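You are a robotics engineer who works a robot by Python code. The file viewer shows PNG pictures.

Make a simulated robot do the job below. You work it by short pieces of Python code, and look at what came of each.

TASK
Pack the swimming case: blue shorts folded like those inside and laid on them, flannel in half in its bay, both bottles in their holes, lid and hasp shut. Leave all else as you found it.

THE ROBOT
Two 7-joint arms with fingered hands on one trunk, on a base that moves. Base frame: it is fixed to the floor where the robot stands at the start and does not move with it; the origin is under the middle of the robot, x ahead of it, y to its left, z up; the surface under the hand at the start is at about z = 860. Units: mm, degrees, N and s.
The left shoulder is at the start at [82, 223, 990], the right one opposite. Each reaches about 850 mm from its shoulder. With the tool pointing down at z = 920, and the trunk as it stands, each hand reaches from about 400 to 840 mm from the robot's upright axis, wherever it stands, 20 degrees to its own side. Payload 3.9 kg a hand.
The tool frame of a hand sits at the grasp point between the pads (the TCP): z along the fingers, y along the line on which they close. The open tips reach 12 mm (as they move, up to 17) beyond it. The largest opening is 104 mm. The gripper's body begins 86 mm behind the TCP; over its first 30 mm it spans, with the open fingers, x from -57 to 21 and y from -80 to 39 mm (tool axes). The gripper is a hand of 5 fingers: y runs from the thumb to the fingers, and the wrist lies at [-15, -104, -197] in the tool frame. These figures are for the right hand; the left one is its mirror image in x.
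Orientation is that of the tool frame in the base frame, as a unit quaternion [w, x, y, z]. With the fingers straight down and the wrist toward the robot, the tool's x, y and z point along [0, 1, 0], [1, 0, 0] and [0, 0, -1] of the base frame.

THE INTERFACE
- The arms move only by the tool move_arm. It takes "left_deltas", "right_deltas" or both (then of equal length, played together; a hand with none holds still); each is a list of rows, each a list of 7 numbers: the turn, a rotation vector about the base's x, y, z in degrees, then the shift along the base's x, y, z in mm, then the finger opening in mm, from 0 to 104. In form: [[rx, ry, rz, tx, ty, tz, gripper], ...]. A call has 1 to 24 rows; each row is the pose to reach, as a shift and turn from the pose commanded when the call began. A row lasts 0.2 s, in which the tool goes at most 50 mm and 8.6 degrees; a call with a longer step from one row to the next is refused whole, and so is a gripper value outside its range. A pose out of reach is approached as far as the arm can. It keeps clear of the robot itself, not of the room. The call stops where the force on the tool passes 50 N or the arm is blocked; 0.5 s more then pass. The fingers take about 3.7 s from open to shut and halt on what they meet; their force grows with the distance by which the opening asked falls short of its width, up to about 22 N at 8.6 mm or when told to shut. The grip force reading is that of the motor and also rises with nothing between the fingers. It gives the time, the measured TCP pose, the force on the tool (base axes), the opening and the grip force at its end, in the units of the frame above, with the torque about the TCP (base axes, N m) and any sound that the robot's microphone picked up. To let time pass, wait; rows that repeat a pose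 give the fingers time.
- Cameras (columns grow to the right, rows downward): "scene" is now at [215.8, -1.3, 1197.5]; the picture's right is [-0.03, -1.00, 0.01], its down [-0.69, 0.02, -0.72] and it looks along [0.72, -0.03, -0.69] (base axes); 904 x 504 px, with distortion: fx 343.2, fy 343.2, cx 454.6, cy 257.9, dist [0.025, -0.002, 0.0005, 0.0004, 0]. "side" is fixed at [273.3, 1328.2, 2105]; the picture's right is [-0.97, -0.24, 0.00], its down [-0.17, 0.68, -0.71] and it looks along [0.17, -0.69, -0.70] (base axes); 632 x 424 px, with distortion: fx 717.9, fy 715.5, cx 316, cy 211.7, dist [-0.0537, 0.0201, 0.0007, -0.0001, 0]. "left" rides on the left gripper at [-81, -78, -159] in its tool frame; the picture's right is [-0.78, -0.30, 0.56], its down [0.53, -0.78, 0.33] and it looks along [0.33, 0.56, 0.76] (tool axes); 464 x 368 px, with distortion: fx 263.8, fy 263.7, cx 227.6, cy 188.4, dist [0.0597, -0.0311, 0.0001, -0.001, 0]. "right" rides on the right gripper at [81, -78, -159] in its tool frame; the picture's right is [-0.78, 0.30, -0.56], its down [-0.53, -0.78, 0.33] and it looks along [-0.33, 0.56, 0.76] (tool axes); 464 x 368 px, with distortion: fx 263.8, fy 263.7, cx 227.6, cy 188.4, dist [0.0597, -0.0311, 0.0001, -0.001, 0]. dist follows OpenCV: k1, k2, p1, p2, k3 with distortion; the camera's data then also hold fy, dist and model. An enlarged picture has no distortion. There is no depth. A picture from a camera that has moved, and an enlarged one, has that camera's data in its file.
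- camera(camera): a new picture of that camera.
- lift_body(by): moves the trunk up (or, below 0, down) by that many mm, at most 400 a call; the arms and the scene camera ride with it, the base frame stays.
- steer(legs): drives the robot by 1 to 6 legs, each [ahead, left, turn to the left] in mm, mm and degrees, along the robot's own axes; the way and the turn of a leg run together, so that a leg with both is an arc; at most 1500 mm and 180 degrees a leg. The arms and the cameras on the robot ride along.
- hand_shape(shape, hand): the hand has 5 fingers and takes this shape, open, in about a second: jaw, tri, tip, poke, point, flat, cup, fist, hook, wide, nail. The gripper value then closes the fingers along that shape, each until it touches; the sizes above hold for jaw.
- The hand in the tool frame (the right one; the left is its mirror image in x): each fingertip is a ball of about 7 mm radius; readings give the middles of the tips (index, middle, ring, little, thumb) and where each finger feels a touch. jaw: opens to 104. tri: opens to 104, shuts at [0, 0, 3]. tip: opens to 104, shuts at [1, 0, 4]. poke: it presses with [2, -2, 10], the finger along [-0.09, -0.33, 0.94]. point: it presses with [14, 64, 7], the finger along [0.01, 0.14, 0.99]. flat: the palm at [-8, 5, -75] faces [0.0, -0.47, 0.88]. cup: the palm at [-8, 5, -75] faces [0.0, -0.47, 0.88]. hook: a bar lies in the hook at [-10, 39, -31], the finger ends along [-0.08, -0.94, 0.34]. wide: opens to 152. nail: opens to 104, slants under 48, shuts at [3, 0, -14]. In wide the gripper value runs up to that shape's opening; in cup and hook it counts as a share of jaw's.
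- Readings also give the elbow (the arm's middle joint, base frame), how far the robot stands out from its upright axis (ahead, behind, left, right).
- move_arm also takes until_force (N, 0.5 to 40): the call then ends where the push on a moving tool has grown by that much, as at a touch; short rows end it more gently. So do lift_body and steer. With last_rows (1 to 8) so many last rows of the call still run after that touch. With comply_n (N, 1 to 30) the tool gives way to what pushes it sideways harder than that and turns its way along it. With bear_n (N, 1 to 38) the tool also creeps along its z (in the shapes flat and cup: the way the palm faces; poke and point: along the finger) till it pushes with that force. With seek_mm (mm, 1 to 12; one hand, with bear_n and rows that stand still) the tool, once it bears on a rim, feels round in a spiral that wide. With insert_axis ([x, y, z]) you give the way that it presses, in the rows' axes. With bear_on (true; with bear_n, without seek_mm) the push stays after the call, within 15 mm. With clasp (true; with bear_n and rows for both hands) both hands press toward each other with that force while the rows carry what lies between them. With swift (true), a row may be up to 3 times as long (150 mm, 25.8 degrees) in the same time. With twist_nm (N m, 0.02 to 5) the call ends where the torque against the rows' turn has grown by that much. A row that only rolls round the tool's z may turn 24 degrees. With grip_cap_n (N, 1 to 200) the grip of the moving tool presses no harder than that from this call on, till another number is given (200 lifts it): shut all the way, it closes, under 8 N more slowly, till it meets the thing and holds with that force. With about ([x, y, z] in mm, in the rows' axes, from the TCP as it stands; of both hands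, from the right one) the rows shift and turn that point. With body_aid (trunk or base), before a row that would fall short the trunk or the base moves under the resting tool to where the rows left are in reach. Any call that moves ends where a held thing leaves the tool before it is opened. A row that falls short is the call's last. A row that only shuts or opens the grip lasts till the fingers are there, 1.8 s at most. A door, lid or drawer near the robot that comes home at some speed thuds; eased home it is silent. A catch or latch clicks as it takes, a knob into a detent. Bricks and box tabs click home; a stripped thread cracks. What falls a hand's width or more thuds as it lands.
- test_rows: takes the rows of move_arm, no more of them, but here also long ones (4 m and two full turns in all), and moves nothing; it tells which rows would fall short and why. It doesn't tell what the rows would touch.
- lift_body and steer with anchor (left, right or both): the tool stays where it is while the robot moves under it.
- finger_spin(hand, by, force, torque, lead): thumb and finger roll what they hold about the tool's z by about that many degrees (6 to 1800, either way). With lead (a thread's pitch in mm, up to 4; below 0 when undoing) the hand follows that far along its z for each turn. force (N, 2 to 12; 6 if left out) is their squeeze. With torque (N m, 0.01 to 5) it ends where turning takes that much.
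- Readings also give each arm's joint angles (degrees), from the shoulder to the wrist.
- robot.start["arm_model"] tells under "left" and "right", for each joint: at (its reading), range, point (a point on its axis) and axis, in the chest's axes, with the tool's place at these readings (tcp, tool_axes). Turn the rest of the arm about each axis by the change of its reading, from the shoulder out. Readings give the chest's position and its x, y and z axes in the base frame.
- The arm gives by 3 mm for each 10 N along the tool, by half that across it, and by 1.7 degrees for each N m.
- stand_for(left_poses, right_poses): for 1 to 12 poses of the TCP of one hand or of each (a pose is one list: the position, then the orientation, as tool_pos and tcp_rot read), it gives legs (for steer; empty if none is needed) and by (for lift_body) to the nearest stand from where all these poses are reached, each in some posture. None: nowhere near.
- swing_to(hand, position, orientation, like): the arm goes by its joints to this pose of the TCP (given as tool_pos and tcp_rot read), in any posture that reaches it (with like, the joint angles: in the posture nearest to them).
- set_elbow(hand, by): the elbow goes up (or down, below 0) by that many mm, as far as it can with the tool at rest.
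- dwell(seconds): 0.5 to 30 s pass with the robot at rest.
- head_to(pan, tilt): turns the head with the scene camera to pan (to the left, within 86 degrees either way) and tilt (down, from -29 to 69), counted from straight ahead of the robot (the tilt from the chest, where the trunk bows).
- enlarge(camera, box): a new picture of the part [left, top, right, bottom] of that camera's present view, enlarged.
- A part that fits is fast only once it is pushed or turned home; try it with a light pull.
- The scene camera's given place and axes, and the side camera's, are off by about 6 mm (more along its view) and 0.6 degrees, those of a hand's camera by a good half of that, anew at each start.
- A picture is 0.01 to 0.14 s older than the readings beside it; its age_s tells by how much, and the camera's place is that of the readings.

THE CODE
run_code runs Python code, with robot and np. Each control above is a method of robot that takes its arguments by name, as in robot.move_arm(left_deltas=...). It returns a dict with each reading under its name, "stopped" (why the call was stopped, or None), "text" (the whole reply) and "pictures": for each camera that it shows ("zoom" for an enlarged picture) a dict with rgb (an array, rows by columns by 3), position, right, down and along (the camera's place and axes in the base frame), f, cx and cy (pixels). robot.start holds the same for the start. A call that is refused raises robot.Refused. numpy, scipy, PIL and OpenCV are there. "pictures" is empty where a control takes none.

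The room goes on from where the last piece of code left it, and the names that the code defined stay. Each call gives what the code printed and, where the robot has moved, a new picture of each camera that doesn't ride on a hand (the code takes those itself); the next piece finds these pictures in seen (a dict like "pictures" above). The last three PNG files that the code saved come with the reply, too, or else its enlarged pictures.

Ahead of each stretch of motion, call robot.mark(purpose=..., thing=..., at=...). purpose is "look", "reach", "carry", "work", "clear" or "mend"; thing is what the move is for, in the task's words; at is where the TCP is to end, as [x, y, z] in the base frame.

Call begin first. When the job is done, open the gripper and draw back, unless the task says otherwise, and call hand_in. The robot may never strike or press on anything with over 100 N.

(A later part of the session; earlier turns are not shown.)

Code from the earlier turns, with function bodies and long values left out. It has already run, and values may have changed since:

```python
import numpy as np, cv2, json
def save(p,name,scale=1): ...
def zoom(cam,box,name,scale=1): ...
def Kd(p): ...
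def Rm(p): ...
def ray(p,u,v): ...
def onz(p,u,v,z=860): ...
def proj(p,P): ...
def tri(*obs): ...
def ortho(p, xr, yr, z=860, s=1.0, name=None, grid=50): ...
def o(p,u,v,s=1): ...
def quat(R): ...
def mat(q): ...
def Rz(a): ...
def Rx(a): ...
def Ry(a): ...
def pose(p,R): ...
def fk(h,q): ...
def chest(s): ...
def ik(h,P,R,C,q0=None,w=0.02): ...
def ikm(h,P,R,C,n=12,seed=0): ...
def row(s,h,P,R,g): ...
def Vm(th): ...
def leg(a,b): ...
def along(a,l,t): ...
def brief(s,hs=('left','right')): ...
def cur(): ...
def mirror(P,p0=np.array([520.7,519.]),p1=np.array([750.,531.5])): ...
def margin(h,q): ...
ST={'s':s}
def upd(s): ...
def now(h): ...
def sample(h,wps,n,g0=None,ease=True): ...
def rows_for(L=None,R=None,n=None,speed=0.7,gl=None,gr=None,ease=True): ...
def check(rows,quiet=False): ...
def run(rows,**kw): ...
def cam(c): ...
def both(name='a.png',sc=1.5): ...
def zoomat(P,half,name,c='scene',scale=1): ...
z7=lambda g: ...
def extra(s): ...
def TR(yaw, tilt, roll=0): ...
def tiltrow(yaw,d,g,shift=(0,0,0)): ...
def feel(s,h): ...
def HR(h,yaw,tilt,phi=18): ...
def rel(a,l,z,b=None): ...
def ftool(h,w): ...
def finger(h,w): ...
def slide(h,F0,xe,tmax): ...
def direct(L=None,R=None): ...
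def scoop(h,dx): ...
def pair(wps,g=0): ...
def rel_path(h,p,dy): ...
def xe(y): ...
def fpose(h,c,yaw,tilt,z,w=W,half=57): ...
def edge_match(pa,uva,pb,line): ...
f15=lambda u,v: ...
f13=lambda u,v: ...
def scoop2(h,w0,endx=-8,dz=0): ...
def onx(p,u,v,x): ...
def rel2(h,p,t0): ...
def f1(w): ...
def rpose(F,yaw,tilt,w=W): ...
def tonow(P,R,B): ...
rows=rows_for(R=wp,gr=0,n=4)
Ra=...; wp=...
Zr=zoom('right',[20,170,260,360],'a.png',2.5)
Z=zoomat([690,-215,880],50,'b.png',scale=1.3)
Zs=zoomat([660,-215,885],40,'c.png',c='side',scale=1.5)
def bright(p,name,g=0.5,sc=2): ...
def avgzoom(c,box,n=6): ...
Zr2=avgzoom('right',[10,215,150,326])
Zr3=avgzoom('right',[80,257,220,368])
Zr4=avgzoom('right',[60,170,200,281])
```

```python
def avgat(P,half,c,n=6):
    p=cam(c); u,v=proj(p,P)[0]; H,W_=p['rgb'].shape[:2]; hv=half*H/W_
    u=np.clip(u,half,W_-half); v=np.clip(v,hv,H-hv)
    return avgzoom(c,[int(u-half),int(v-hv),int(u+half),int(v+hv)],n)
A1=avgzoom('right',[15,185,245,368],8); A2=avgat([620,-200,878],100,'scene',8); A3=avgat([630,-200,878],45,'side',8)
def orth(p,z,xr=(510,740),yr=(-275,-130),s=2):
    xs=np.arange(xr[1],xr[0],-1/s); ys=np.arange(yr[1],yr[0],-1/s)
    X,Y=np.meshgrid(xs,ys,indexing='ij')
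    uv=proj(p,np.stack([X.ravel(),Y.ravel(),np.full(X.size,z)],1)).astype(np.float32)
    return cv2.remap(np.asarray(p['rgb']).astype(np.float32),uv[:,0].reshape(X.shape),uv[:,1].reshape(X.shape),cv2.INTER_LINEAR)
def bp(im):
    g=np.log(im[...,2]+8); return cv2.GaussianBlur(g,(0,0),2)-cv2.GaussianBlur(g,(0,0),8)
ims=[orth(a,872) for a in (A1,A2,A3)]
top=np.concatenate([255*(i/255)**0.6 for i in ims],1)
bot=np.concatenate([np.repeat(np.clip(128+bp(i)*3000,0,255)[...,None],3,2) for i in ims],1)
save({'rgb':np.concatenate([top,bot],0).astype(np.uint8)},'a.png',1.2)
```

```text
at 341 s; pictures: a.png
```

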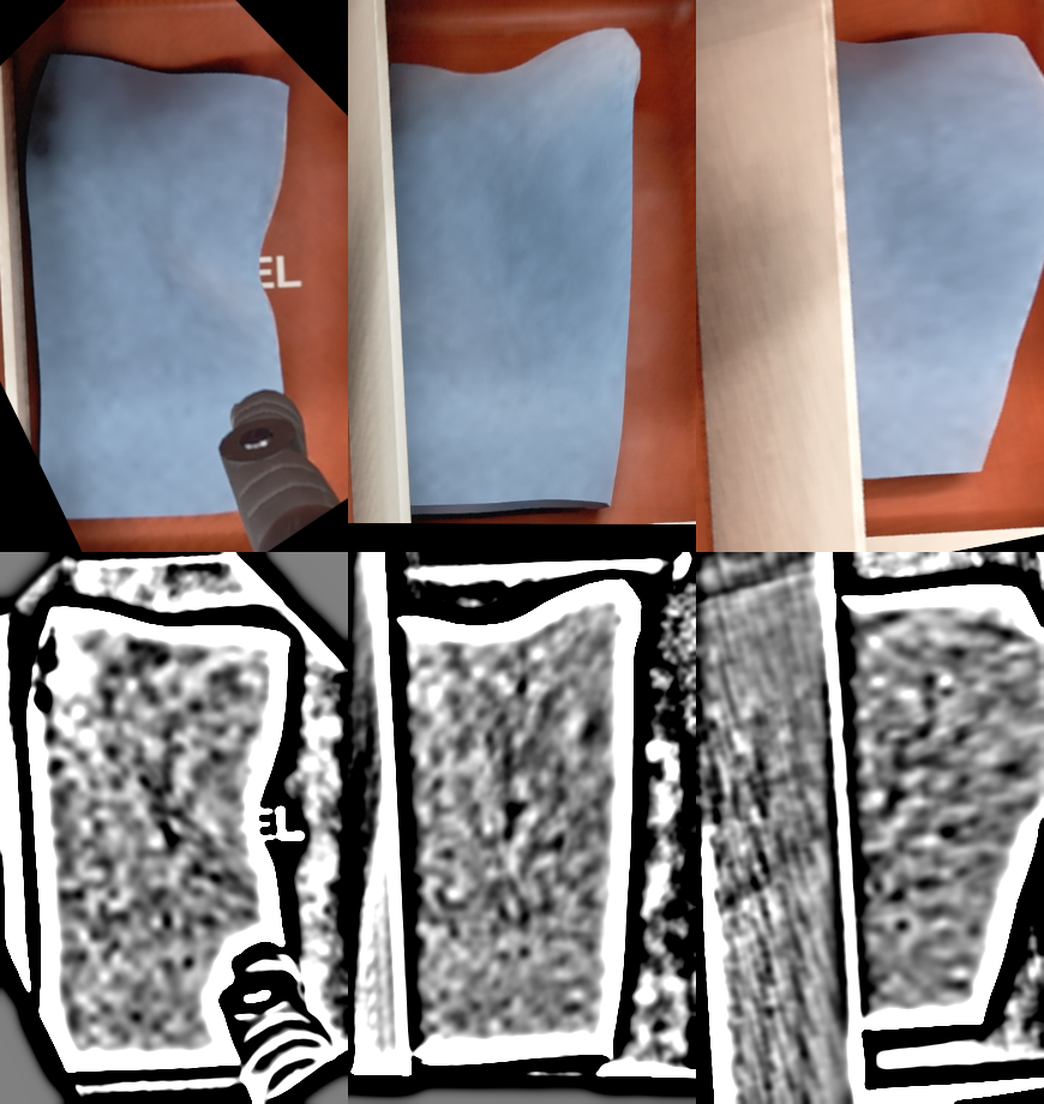

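```python
def bpm(im):
    m=((im[...,2]>im[...,0]*1.1)&(im[...,2]>25)).astype(np.float32); m=cv2.erode(m,np.ones((5,5)))
    g=np.log(im[...,2]+8)*m
    G=lambda a,s_:cv2.GaussianBlur(a,(0,0),s_)
    d=G(g,1.5)/(G(m,1.5)+1e-3)-G(g,5)/(G(m,5)+1e-3)
    return np.clip(d,-0.03,0.03)*m,m
zs=np.arange(860,912,1.5)
def sweep(Aa,Ab,dx,dy,sg=12):
    out=[]
    for z in zs:
        a,ma=bpm(orth(Aa,z)); b,mb=bpm(orth(Ab,z,(510+dx,740+dx),(-275+dy,-130+dy)))
        m=ma*mb; G=lambda t:cv2.GaussianBlur(t*m,(0,0),sg)
        out.append(G(a*b)/np.sqrt(G(a*a)*G(b*b)+1e-12)*(G(np.ones_like(m))>0.3))
    return np.array(out)
best=[]
for dx,dy in ((0,0),(0,2),(0,4),(0,-2),(0,6),(0,-4)):
    S=sweep(A1,A2,dx,dy); best.append((S.max(0)[100:400,60:220].mean(),dx,dy,S)); print(dx,dy,round(best[-1][0],3))
best.sort(key=lambda t:-t[0]); S=best[0][3]; H=zs[S.argmax(0)]; Cf=S.max(0)
print('      ',[int(-130-c/2) for c in range(30,250,20)])
for r in range(50,440,24): print(int(740-r/2),[int(H[r,c]) if Cf[r,c]>0.35 else 0 for c in range(30,250,20)])
```

```text
0 0 0.319
0 2 0.315
0 4 0.407
0 -2 0.325
0 6 0.479
0 -4 0.311
       [-145, -155, -165, -175, -185, -195, -205, -215, -225, -235, -245]
715 [0, 0, 0, 0, 860, 0, 0, 0, 0, 0, 0]
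703 [0, 0, 0, 0, 875, 876, 876, 875, 879, 0, 875]
691 [0, 878, 870, 0, 0, 0, 0, 893, 866, 0, 887]
679 [0, 881, 882, 885, 0, 0, 0, 0, 900, 0, 860]
667 [0, 890, 882, 885, 888, 896, 894, 0, 0, 0, 0]
655 [0, 888, 882, 882, 861, 890, 893, 0, 0, 0, 0]
643 [0, 887, 879, 881, 882, 882, 900, 897, 0, 0, 860]
631 [894, 884, 876, 876, 878, 881, 0, 893, 0, 0, 0]
619 [0, 876, 876, 876, 875, 879, 881, 0, 902, 902, 0]
607 [0, 876, 876, 875, 875, 875, 876, 0, 902, 897, 0]
595 [0, 876, 876, 875, 875, 875, 875, 0, 0, 897, 876]
583 [0, 876, 876, 876, 875, 875, 875, 875, 876, 876, 876]
571 [0, 884, 876, 875, 875, 875, 875, 876, 876, 863, 0]
559 [0, 881, 876, 876, 875, 875, 875, 876, 876, 0, 0]
547 [0, 881, 876, 876, 875, 876, 876, 876, 876, 0, 0]
535 [0, 0, 875, 875, 875, 876, 0, 882, 0, 0, 0]
523 [0, 0, 0, 0, 0, 0, 0, 0, 0, 0, 0]
at 341 s; pictures: none, as the robot has not moved
```

```python
s=ST['s']; brief(s,['right'])
w3=56
wp=[([600,-207,992],TR(-42,-3),48),([571,-188,950],TR(-2,0),w3),([567,-186,915],TR(2.7,0),w3),([567,-186,887],TR(2.7,0),w3)]
rows=rows_for(R=wp,speed=0.75)
robot.mark(purpose='mend',thing='flannel',at=[567,-186,882])
if check(rows):
    s=run(rows)
    s=run({'right_deltas':[[0,0,0,0,0,-1.5,w3],[0,0,0,0,0,-3,w3],[0,0,0,0,0,-4.5,w3]]},bear_n=4)
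    feel(s,'right')
    Ra=cam('right'); save(Ra,'a.png',2)
    Zs=zoomat([590,-195,890],50,'b.png',c='side',scale=1.5)
```

```text
t 301.3 stopped None base [31.7, -30.9, -0.5] chest [75.3, -29.5, 1000.8]
  right [630.4, -232.6, 999.2] [-0.06, 0.994, 0.088, -0.004] F [-0.3, -0.8, 0.2] w 40.0 g 0.0 q [145.6, 17.8, -122.1, 68.8, -75.1, 104.7, -64.2]
TEST: every row is in reach
right fingertips at the last pose, as now bent (base frame): [[593.0, -178.0, 883.0], [594.0, -196.0, 883.0], [596.0, -211.0, 887.0], [597.0, -226.0, 899.0], [538.0, -188.0, 884.0]]
t 345.0 stopped None base [31.7, -30.9, -0.5] chest [75.2, -29.9, 1000.3]
  right [565.9, -185.4, 887.4] [0.0, 0.691, 0.723, -0.005] F [-0.2, -0.4, 0.5] w 54.8 g 0.1 q [141.3, 43.3, -116.3, 116.3, -101.9, 65.2, -107.0]
t 346.1 stopped None base [31.7, -30.9, -0.5] chest [74.7, -29.8, 1000.4]
  right [566.6, -185.3, 883.6] [0.002, 0.692, 0.722, -0.003] F [-0.7, -0.9, 4.6] w 54.8 g 0.1 q [140.7, 43.3, -116.5, 116.6, -103.0, 64.9, -106.3]
   tilt -0.1 T [0.05, -0.19, 0.01] Ttool [-0.19  0.04 -0.01] meanF None touch None 
   tips [[7.0, 35.1, 3.4], [-11.2, 34.4, 3.6], [-27.9, 34.6, -0.5], [-43.0, 37.3, -12.0], [0.3, -35.1, 3.4]]
at 349 s; pictures: scene, side, a.png, b.png
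```

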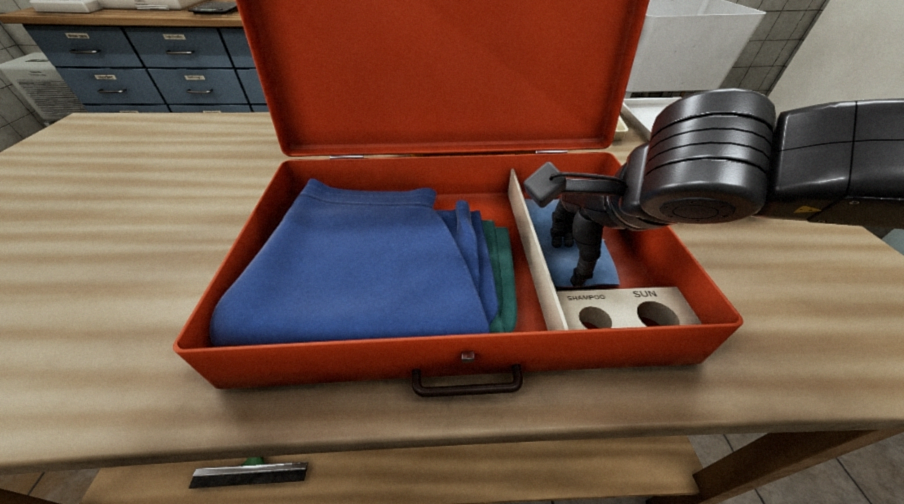

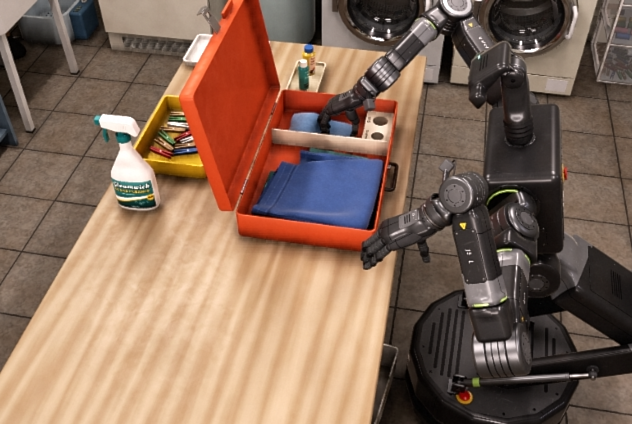

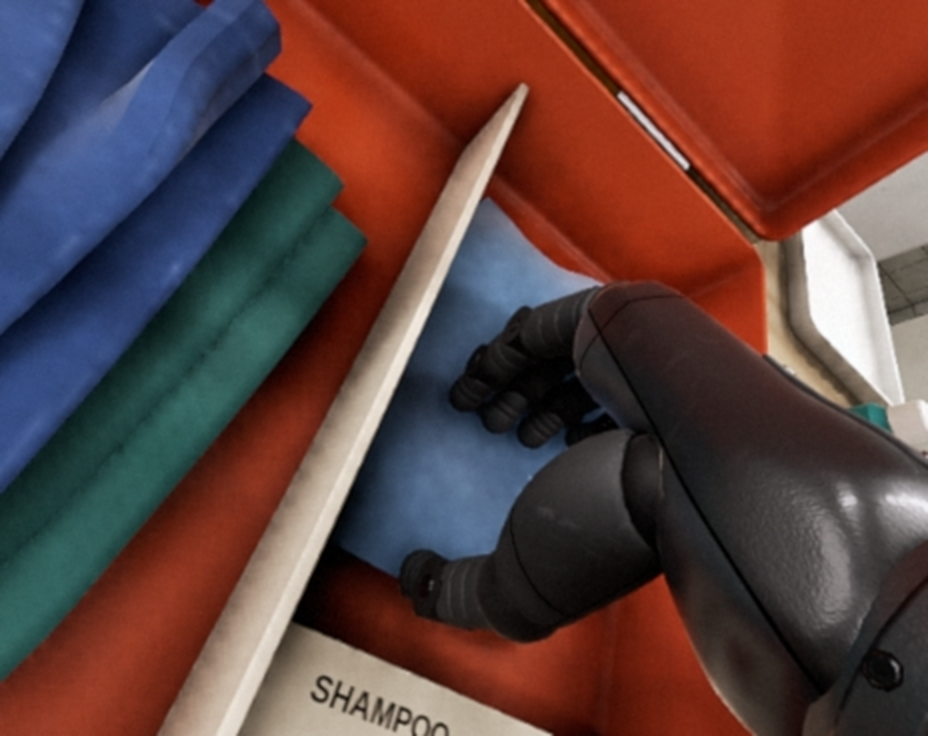

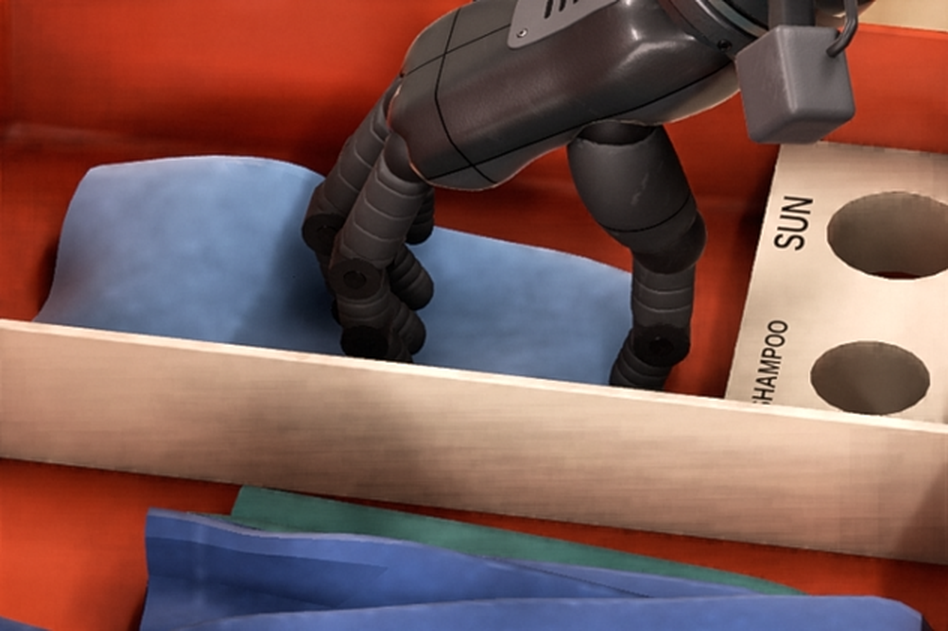

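```python
Zr=avgzoom('right',[150,230,270,325],3); bright(Zr,'a.png',0.6,2)
Z=avgat([535,-190,875],40,'scene',3); bright(Z,'b.png',0.6,1.2)
p0,R0=now('right'); tips=np.array(s['right_fingertips'])@R0.T+p0; print(tips.round(1))
for z in (868,872,876): print(z,[onz(*o(Ra,u,v,2),z).round() for u,v in ((337,545),(395,578))])
print('rack',[onz(*o(Ra,u,v,2),893).round() for u,v in ((292,622),(552,735))])
print(s['text'][s['text'].find('right_tool'):])
```

```text
[[ 601.4 -176.8  880.1]
 [ 601.4 -195.1  880. ]
 [ 602.4 -211.7  884.2]
 [ 605.7 -226.6  895.8]
 [ 531.5 -186.5  880.3]]
868 [array([ 531., -164.,  868.]), array([ 531., -188.,  868.])]
872 [array([ 530., -163.,  872.]), array([ 530., -186.,  872.])]
876 [array([ 529., -161.,  876.]), array([ 529., -184.,  876.])]
rack [array([ 503., -154.,  893.]), array([ 507., -247.,  893.])]
right_tool_pos: [566.6, -185.3, 883.6]
right_tcp_rot: [0.002, 0.692, 0.722, -0.003]
right_contact_force: [-0.7, -0.9, 4.6]
right_wrist_torque: [0.05, -0.19, 0.01]
right_width: 54.8
right_grasp_force: 0.1
right_shape: jaw
right_fingertips: [[7.0, 35.1, 3.4], [-11.2, 34.4, 3.6], [-27.9, 34.6, -0.5], [-43.0, 37.3, -12.0], [0.3, -35.1, 3.4]]
right_joint angles: [140.7, 43.3, -116.5, 116.6, -103.0, 64.9, -106.3]
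right_elbow: [318.0, -467.0, 1132.0]
right joints allow a turn about the tool's z of: [310.0, -40.0]
trunk travel left (down, up): [-124.0, 268.0]
robot x, y, heading: [31.7, -30.9, -0.5]
stands out: [600.0, 440.0, 620.0, 510.0]
chest position: [74.7, -29.8, 1000.4]
chest axes: [[0.9679, -0.0047, -0.2515], [0.0046, 1.0, -0.001], [0.2515, -0.0002, 0.9679]]
head pan, tilt: [0.0, 30.0]
at 355 s; pictures: a.png, b.png
```

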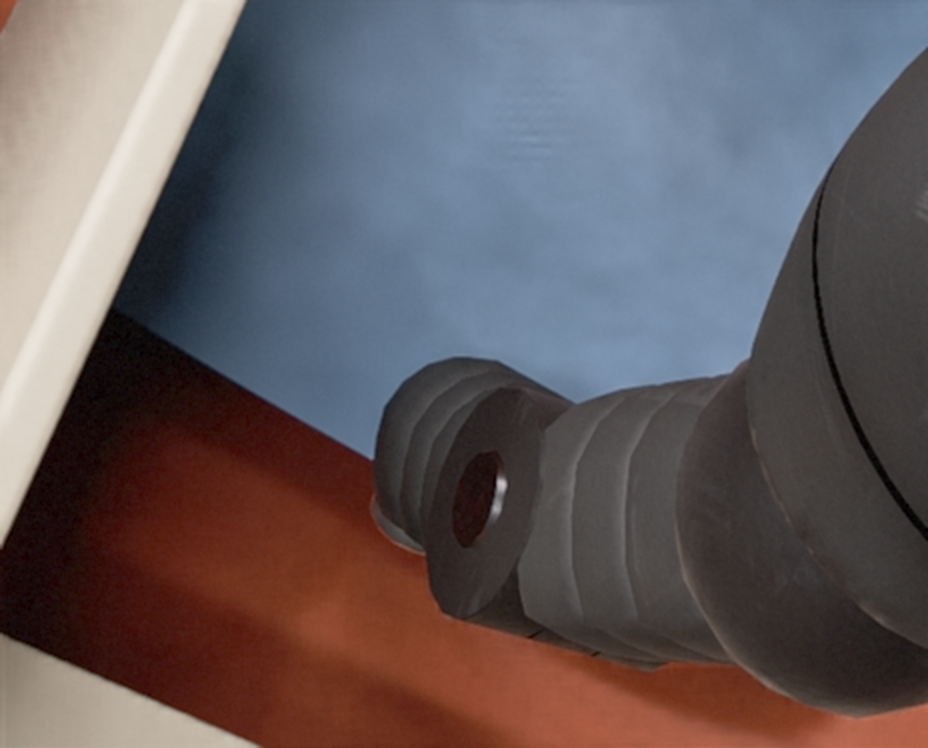

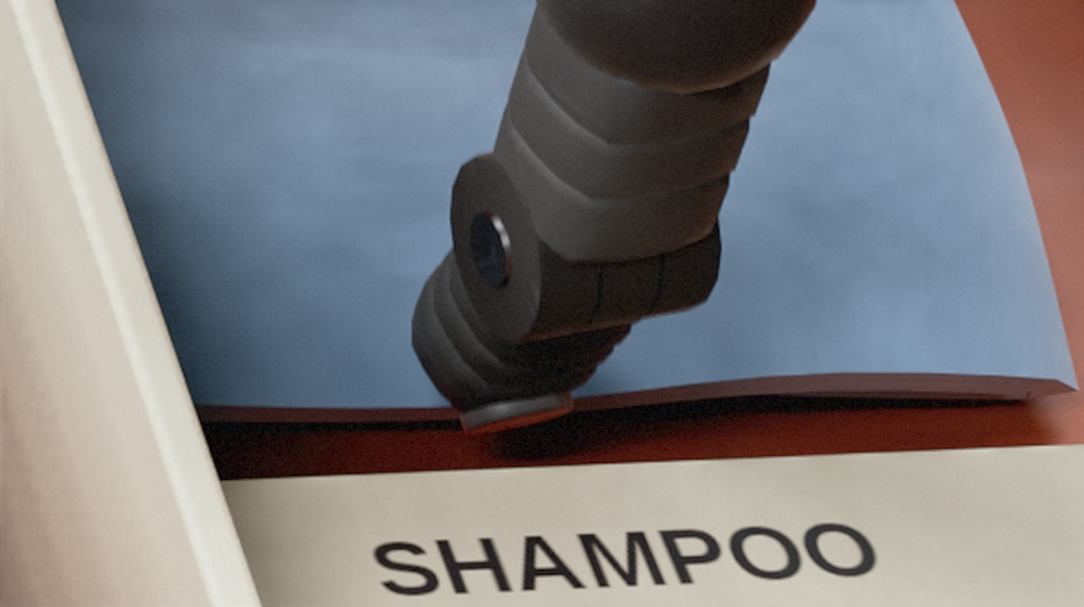

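```python
R3=TR(2.7,2.5)
wp=[([568,-185.3,890],R3,w3),([576,-185,893],R3,w3),([583,-184.6,891],R3,w3),([584,-184.6,888],R3,w3)]
robot.mark(purpose='mend',thing='flannel',at=[584,-185,883])
s=run(direct(R=wp)); T0=np.array(s['right_wrist_torque']); F0_=np.array(s['right_contact_force'])
s=run({'right_deltas':[[0,0,0,0,0,-1.5,w3],[0,0,0,0,0,-3,w3],[0,0,0,0,0,-4.5,w3]]},bear_n=5)
dT=np.array(s['right_wrist_torque'])-T0; dF=np.array(s['right_contact_force'])-F0_
print('dT',dT,'dF',dF,'centre of push ahead of TCP',-dT[1]/dF[2]*1000)
feel(s,'right')
Z=avgat([545,-190,875],50,'scene',2); bright(Z,'b.png',0.6,1.2)
Ra=cam('right'); save(Ra,'a.png',2)
```

```text
t 356.6 stopped None base [31.7, -30.9, -0.5] chest [75.2, -29.9, 1000.3]
  right [583.8, -184.5, 885.5] [0.012, 0.687, 0.726, 0.015] F [-0.9, -0.2, 1.1] w 56.2 g 0.1 q [139.5, 43.2, -116.2, 114.9, -105.6, 63.0, -106.9]
t 358.1 stopped None base [31.7, -30.9, -0.5] chest [74.4, -29.7, 1000.4]
  right [583.8, -184.2, 883.7] [0.012, 0.687, 0.726, 0.016] F [-0.6, -0.8, 7.8] w 57.4 g 0.0 q [139.2, 43.2, -116.2, 114.9, -106.0, 62.8, -106.6]
dT [ 0.    0.15 -0.01] dF [ 0.3 -0.6  6.7] centre of push ahead of TCP -22.38805970149254
   tilt 2.3 T [0.04, 0.11, 0.02] Ttool [ 0.11  0.05 -0.02] meanF None touch None 
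   tips [[7.0, 35.1, 3.4], [-11.2, 34.4, 3.6], [-27.9, 34.6, -0.5], [-43.0, 37.3, -12.0], [-0.2, -36.5, 3.7]]
at 361 s; pictures: scene, side, b.png, a.png
```

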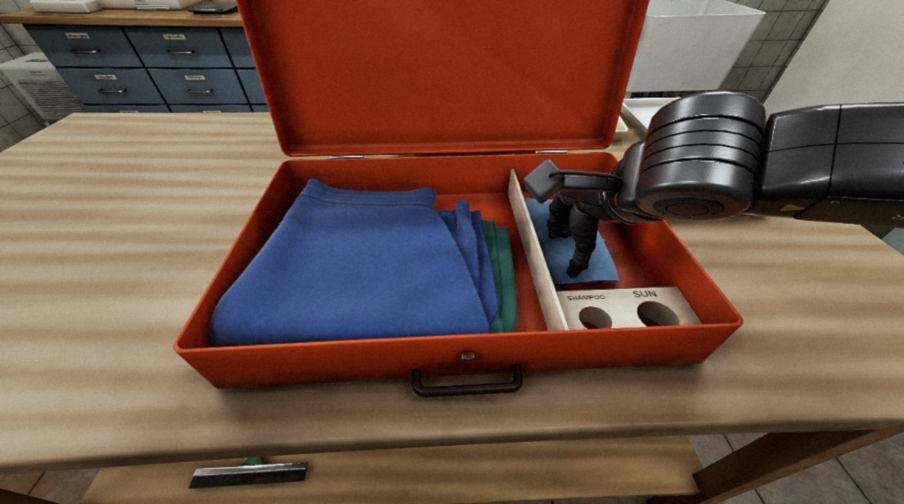

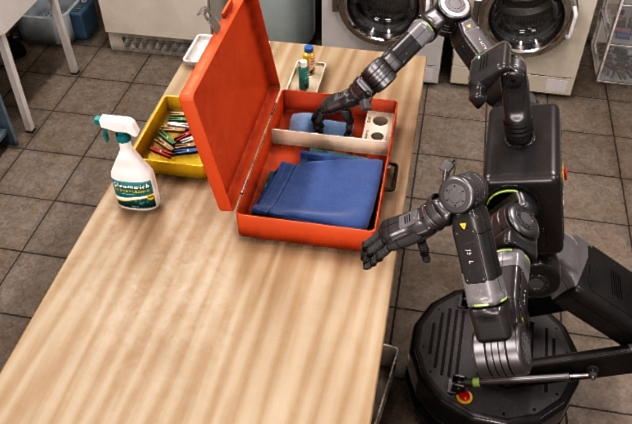

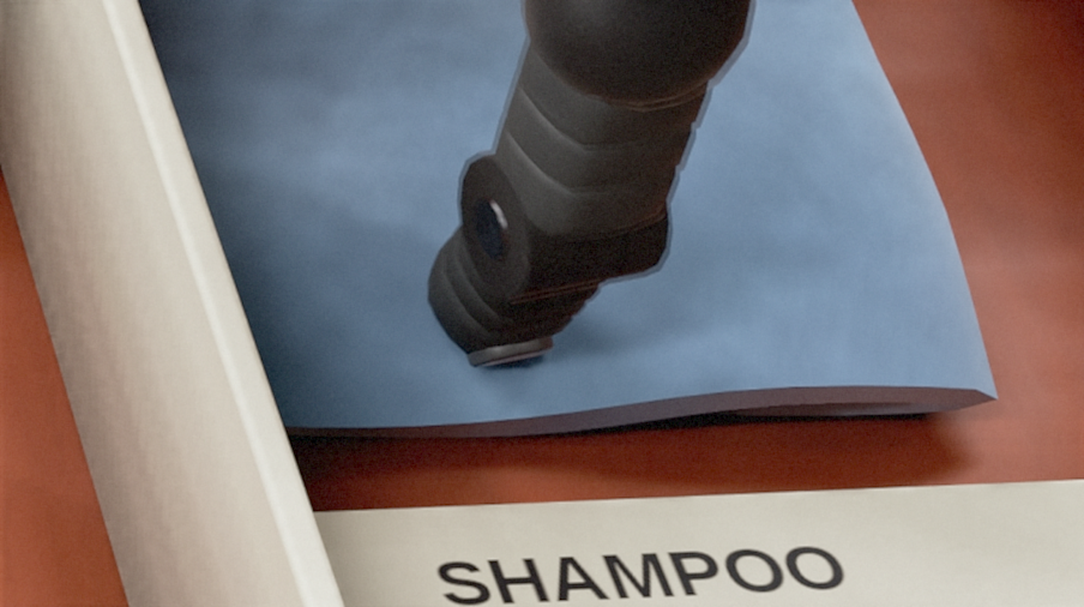

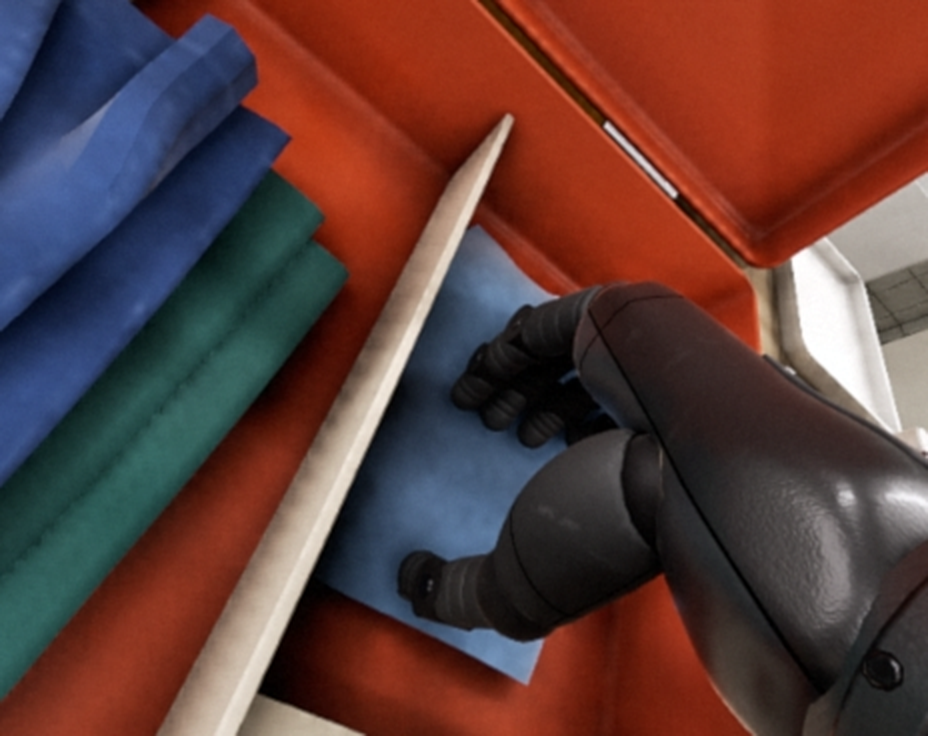

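```python
rows={'right_deltas':[[-0.05,1.1,0,0,0,-0.5,w] for w in (w3,50,45,39,34,28,23,17,12,6,0)]}
robot.mark(purpose='mend',thing='flannel',at=[584,-184,883])
s=run(rows,bear_n=5); feel(s,'right')
Z=avgat([585,-195,880],65,'scene',1); bright(Z,'b.png',0.7,1.2)
Ra=cam('right'); save(Ra,'a.png',2)
Zs=zoomat([600,-195,890],45,'c.png',c='side',scale=1.5)
```

```text
t 365.1 stopped None base [31.7, -30.9, -0.5] chest [74.8, -29.8, 1000.4]
  right [584.4, -184.0, 882.8] [0.008, 0.69, 0.724, 0.011] F [0.4, -0.3, 5.7] w 10.7 g 21.6 q [139.1, 42.8, -116.2, 114.3, -105.2, 63.2, -106.8]
   tilt 1.5 T [0.08, -0.12, 0.07] Ttool [-0.12  0.08 -0.07] meanF [0.14, -0.71, 4.69] touch None 
   tips [[6.0, 12.4, 3.2], [-10.5, 12.2, 4.2], [-28.7, 7.8, 0.6], [-41.2, 11.0, -12.3], [0.9, -5.4, 0.2]]
at 369 s; pictures: scene, side, b.png, a.png, c.png
```

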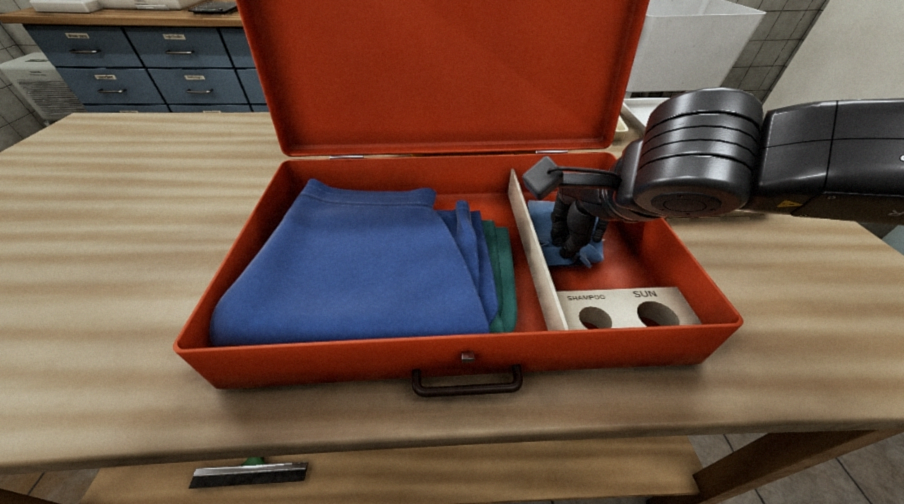

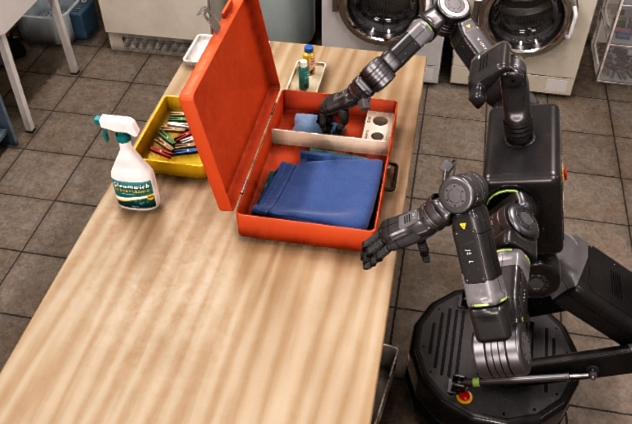

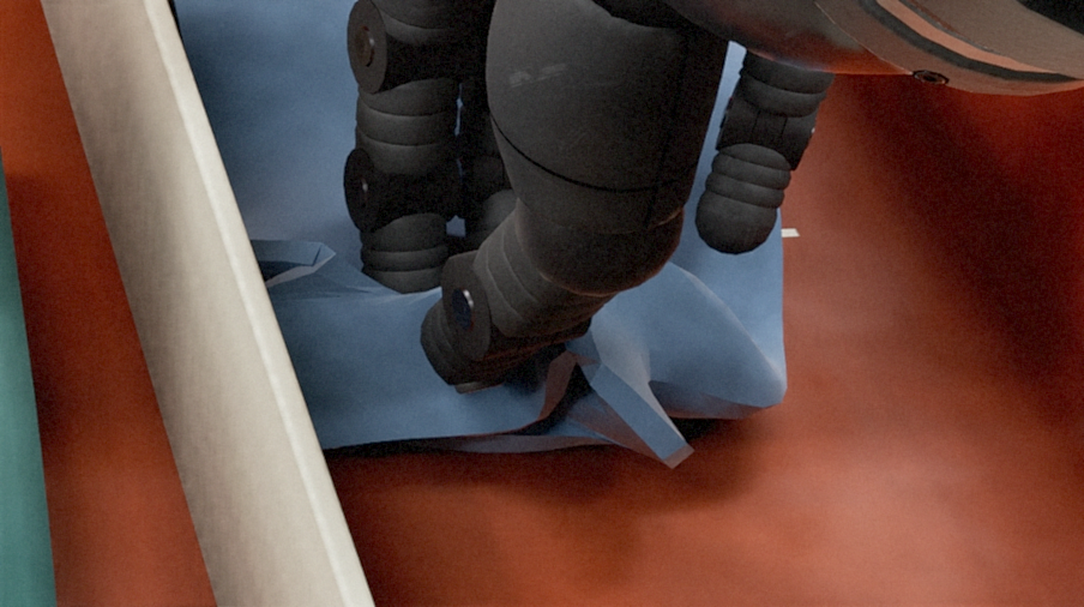

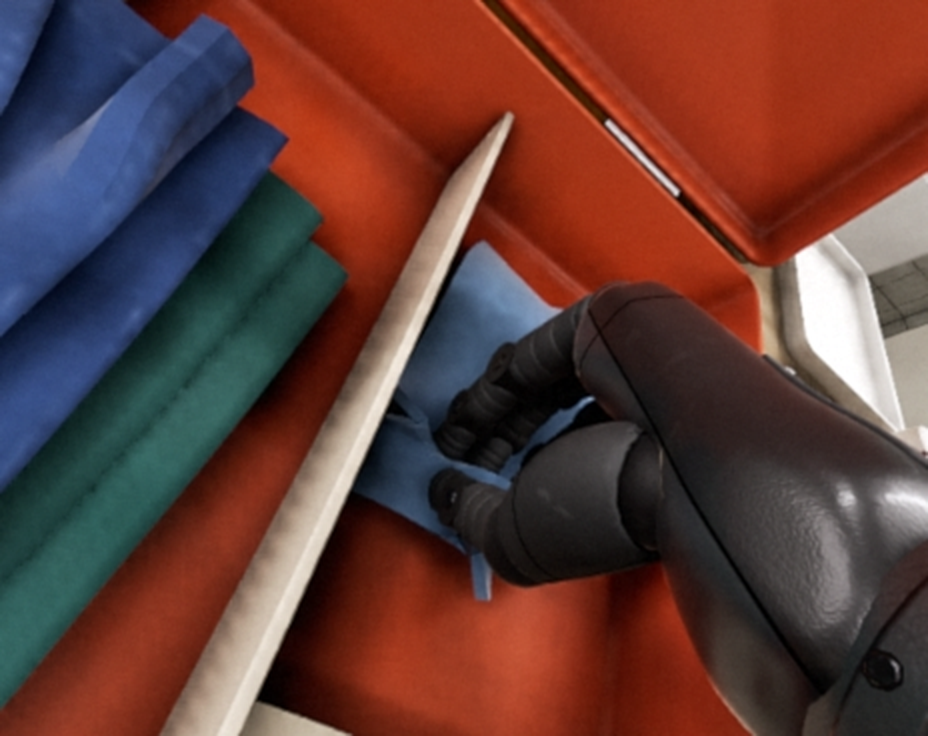

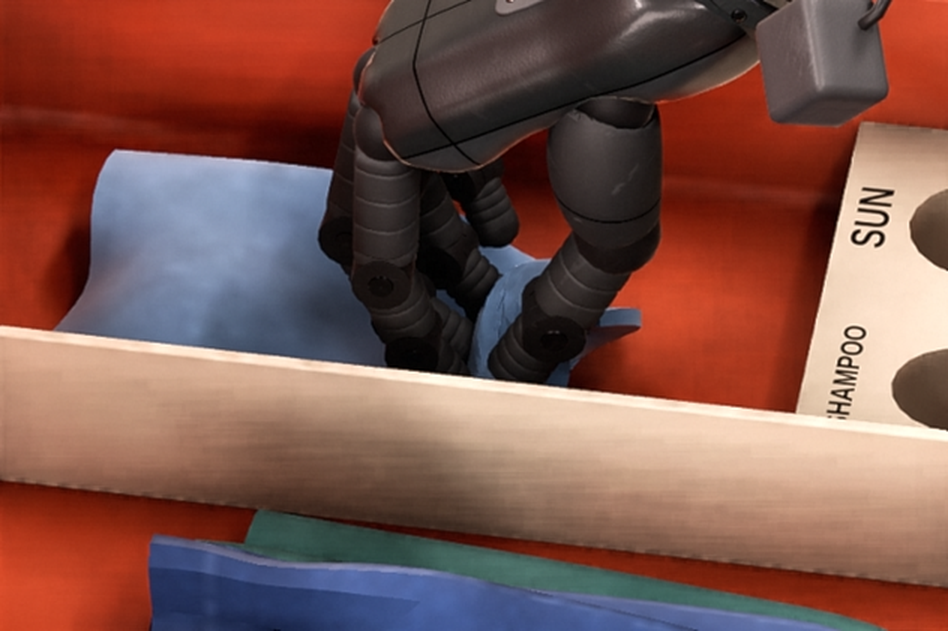

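```python
Zr=avgzoom('right',[165,185,310,310],4); bright(Zr,'a.png',0.55,2.5)
Z=avgat([570,-200,878],40,'scene',4); bright(Z,'b.png',0.6,1.4)
Zs=avgat([575,-205,885],22,'side',4); bright(Zs,'c.png',0.7,1.5)
```

```text
at 381 s; pictures: a.png, b.png, c.png
```

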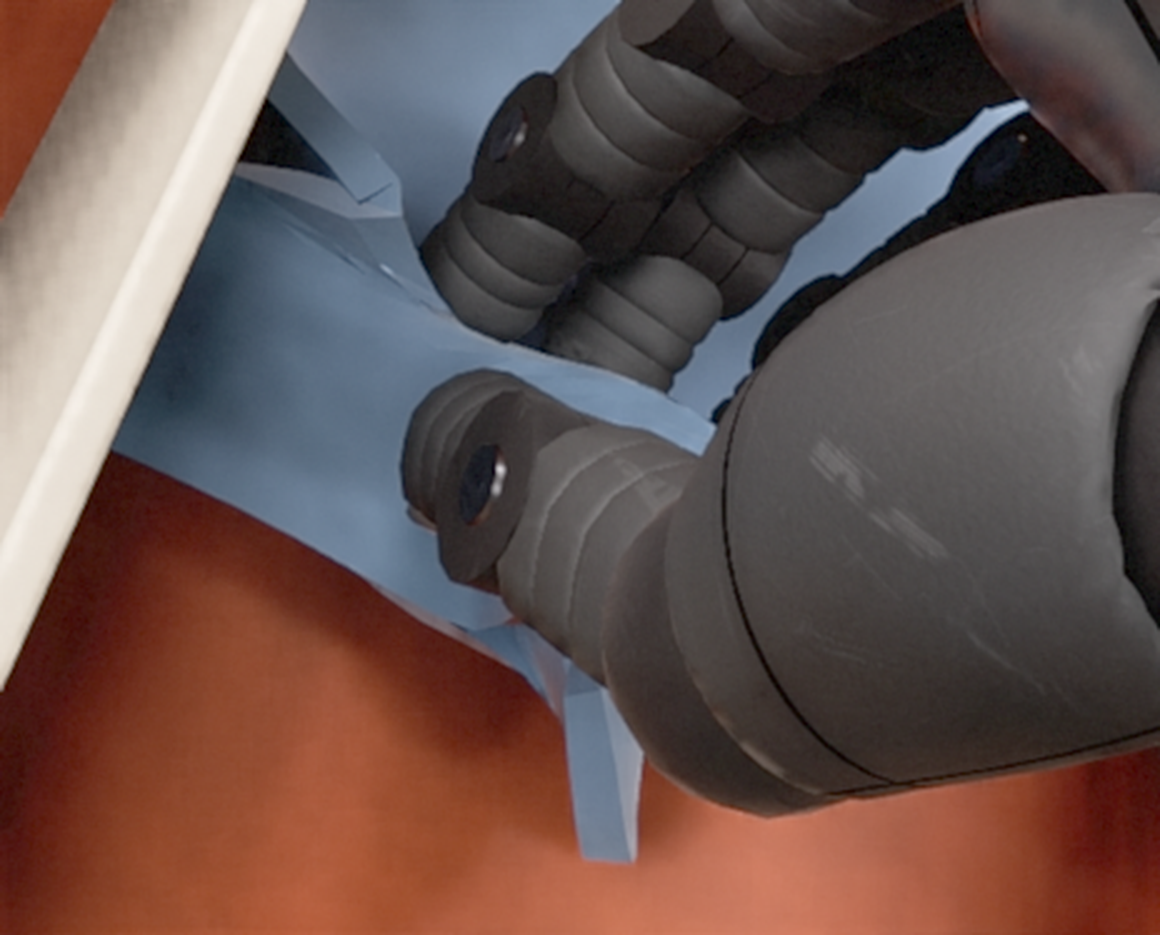

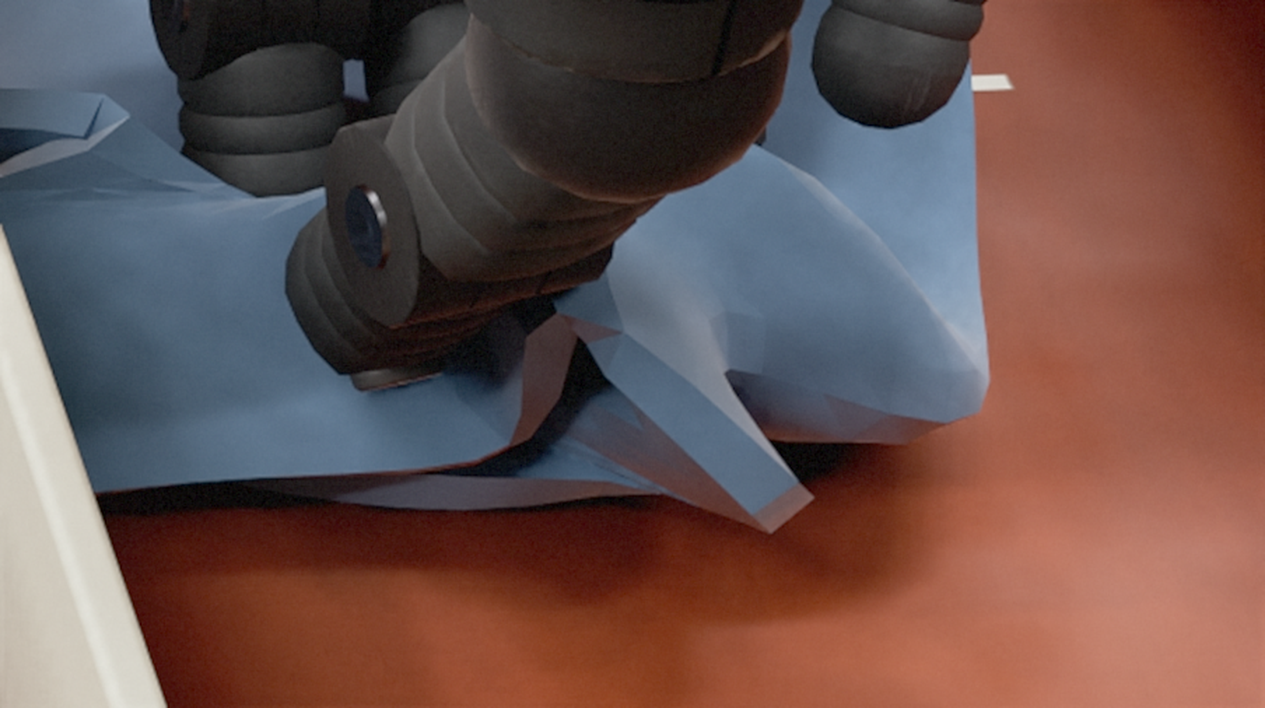

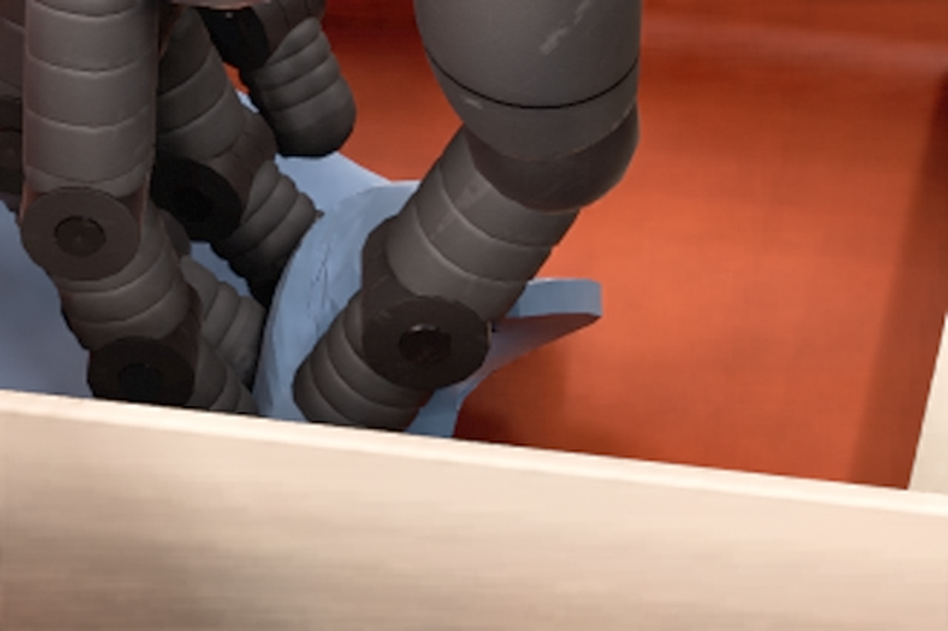

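```python
p0,R0=now('right')
wp=[(p0+[2,0,18],R0,0),(p0+[18,-2,55],TR(2.7,5),0),([645,-190,990],TR(2.7,12),0),([690,-193,1035],TR(2.7,18),0)]
rows=rows_for(R=wp,gr=0,n=13)
robot.mark(purpose='mend',thing='flannel',at=[690,-193,1035])
if check(rows):
    s=run(rows); feel(s,'right')
    Z=zoomat([660,-195,950],130,'a.png')
    Ra=cam('right'); save(Ra,'b.png',2)
    Zs=zoomat([660,-195,960],65,'c.png',c='side',scale=1.5)
```

```text
TEST: every row is in reach
right fingertips at the last pose, as now bent (base frame): [[700.0, -187.0, 1031.0], [701.0, -204.0, 1031.0], [696.0, -221.0, 1032.0], [693.0, -236.0, 1045.0], [684.0, -192.0, 1029.0]]
t 384.5 stopped None base [31.7, -30.9, -0.5] chest [75.4, -29.8, 1000.6]
  right [689.5, -193.3, 1031.3] [0.106, 0.68, 0.717, 0.111] F [-0.2, -1.1, -0.4] w 4.1 g 22.1 q [143.5, 37.6, -109.8, 93.0, -104.3, 59.6, -121.1]
   tilt 17.7 T [0.13, -0.04, 0.15] Ttool [-0.05  0.17 -0.1 ] meanF None touch None 
   tips [[7.2, 11.3, 4.7], [-12.0, 11.5, 4.9], [-28.3, 4.4, 0.3], [-42.9, 5.7, -12.6], [3.2, -4.6, 0.7]]
at 389 s; pictures: scene, side, a.png, b.png, c.png
```

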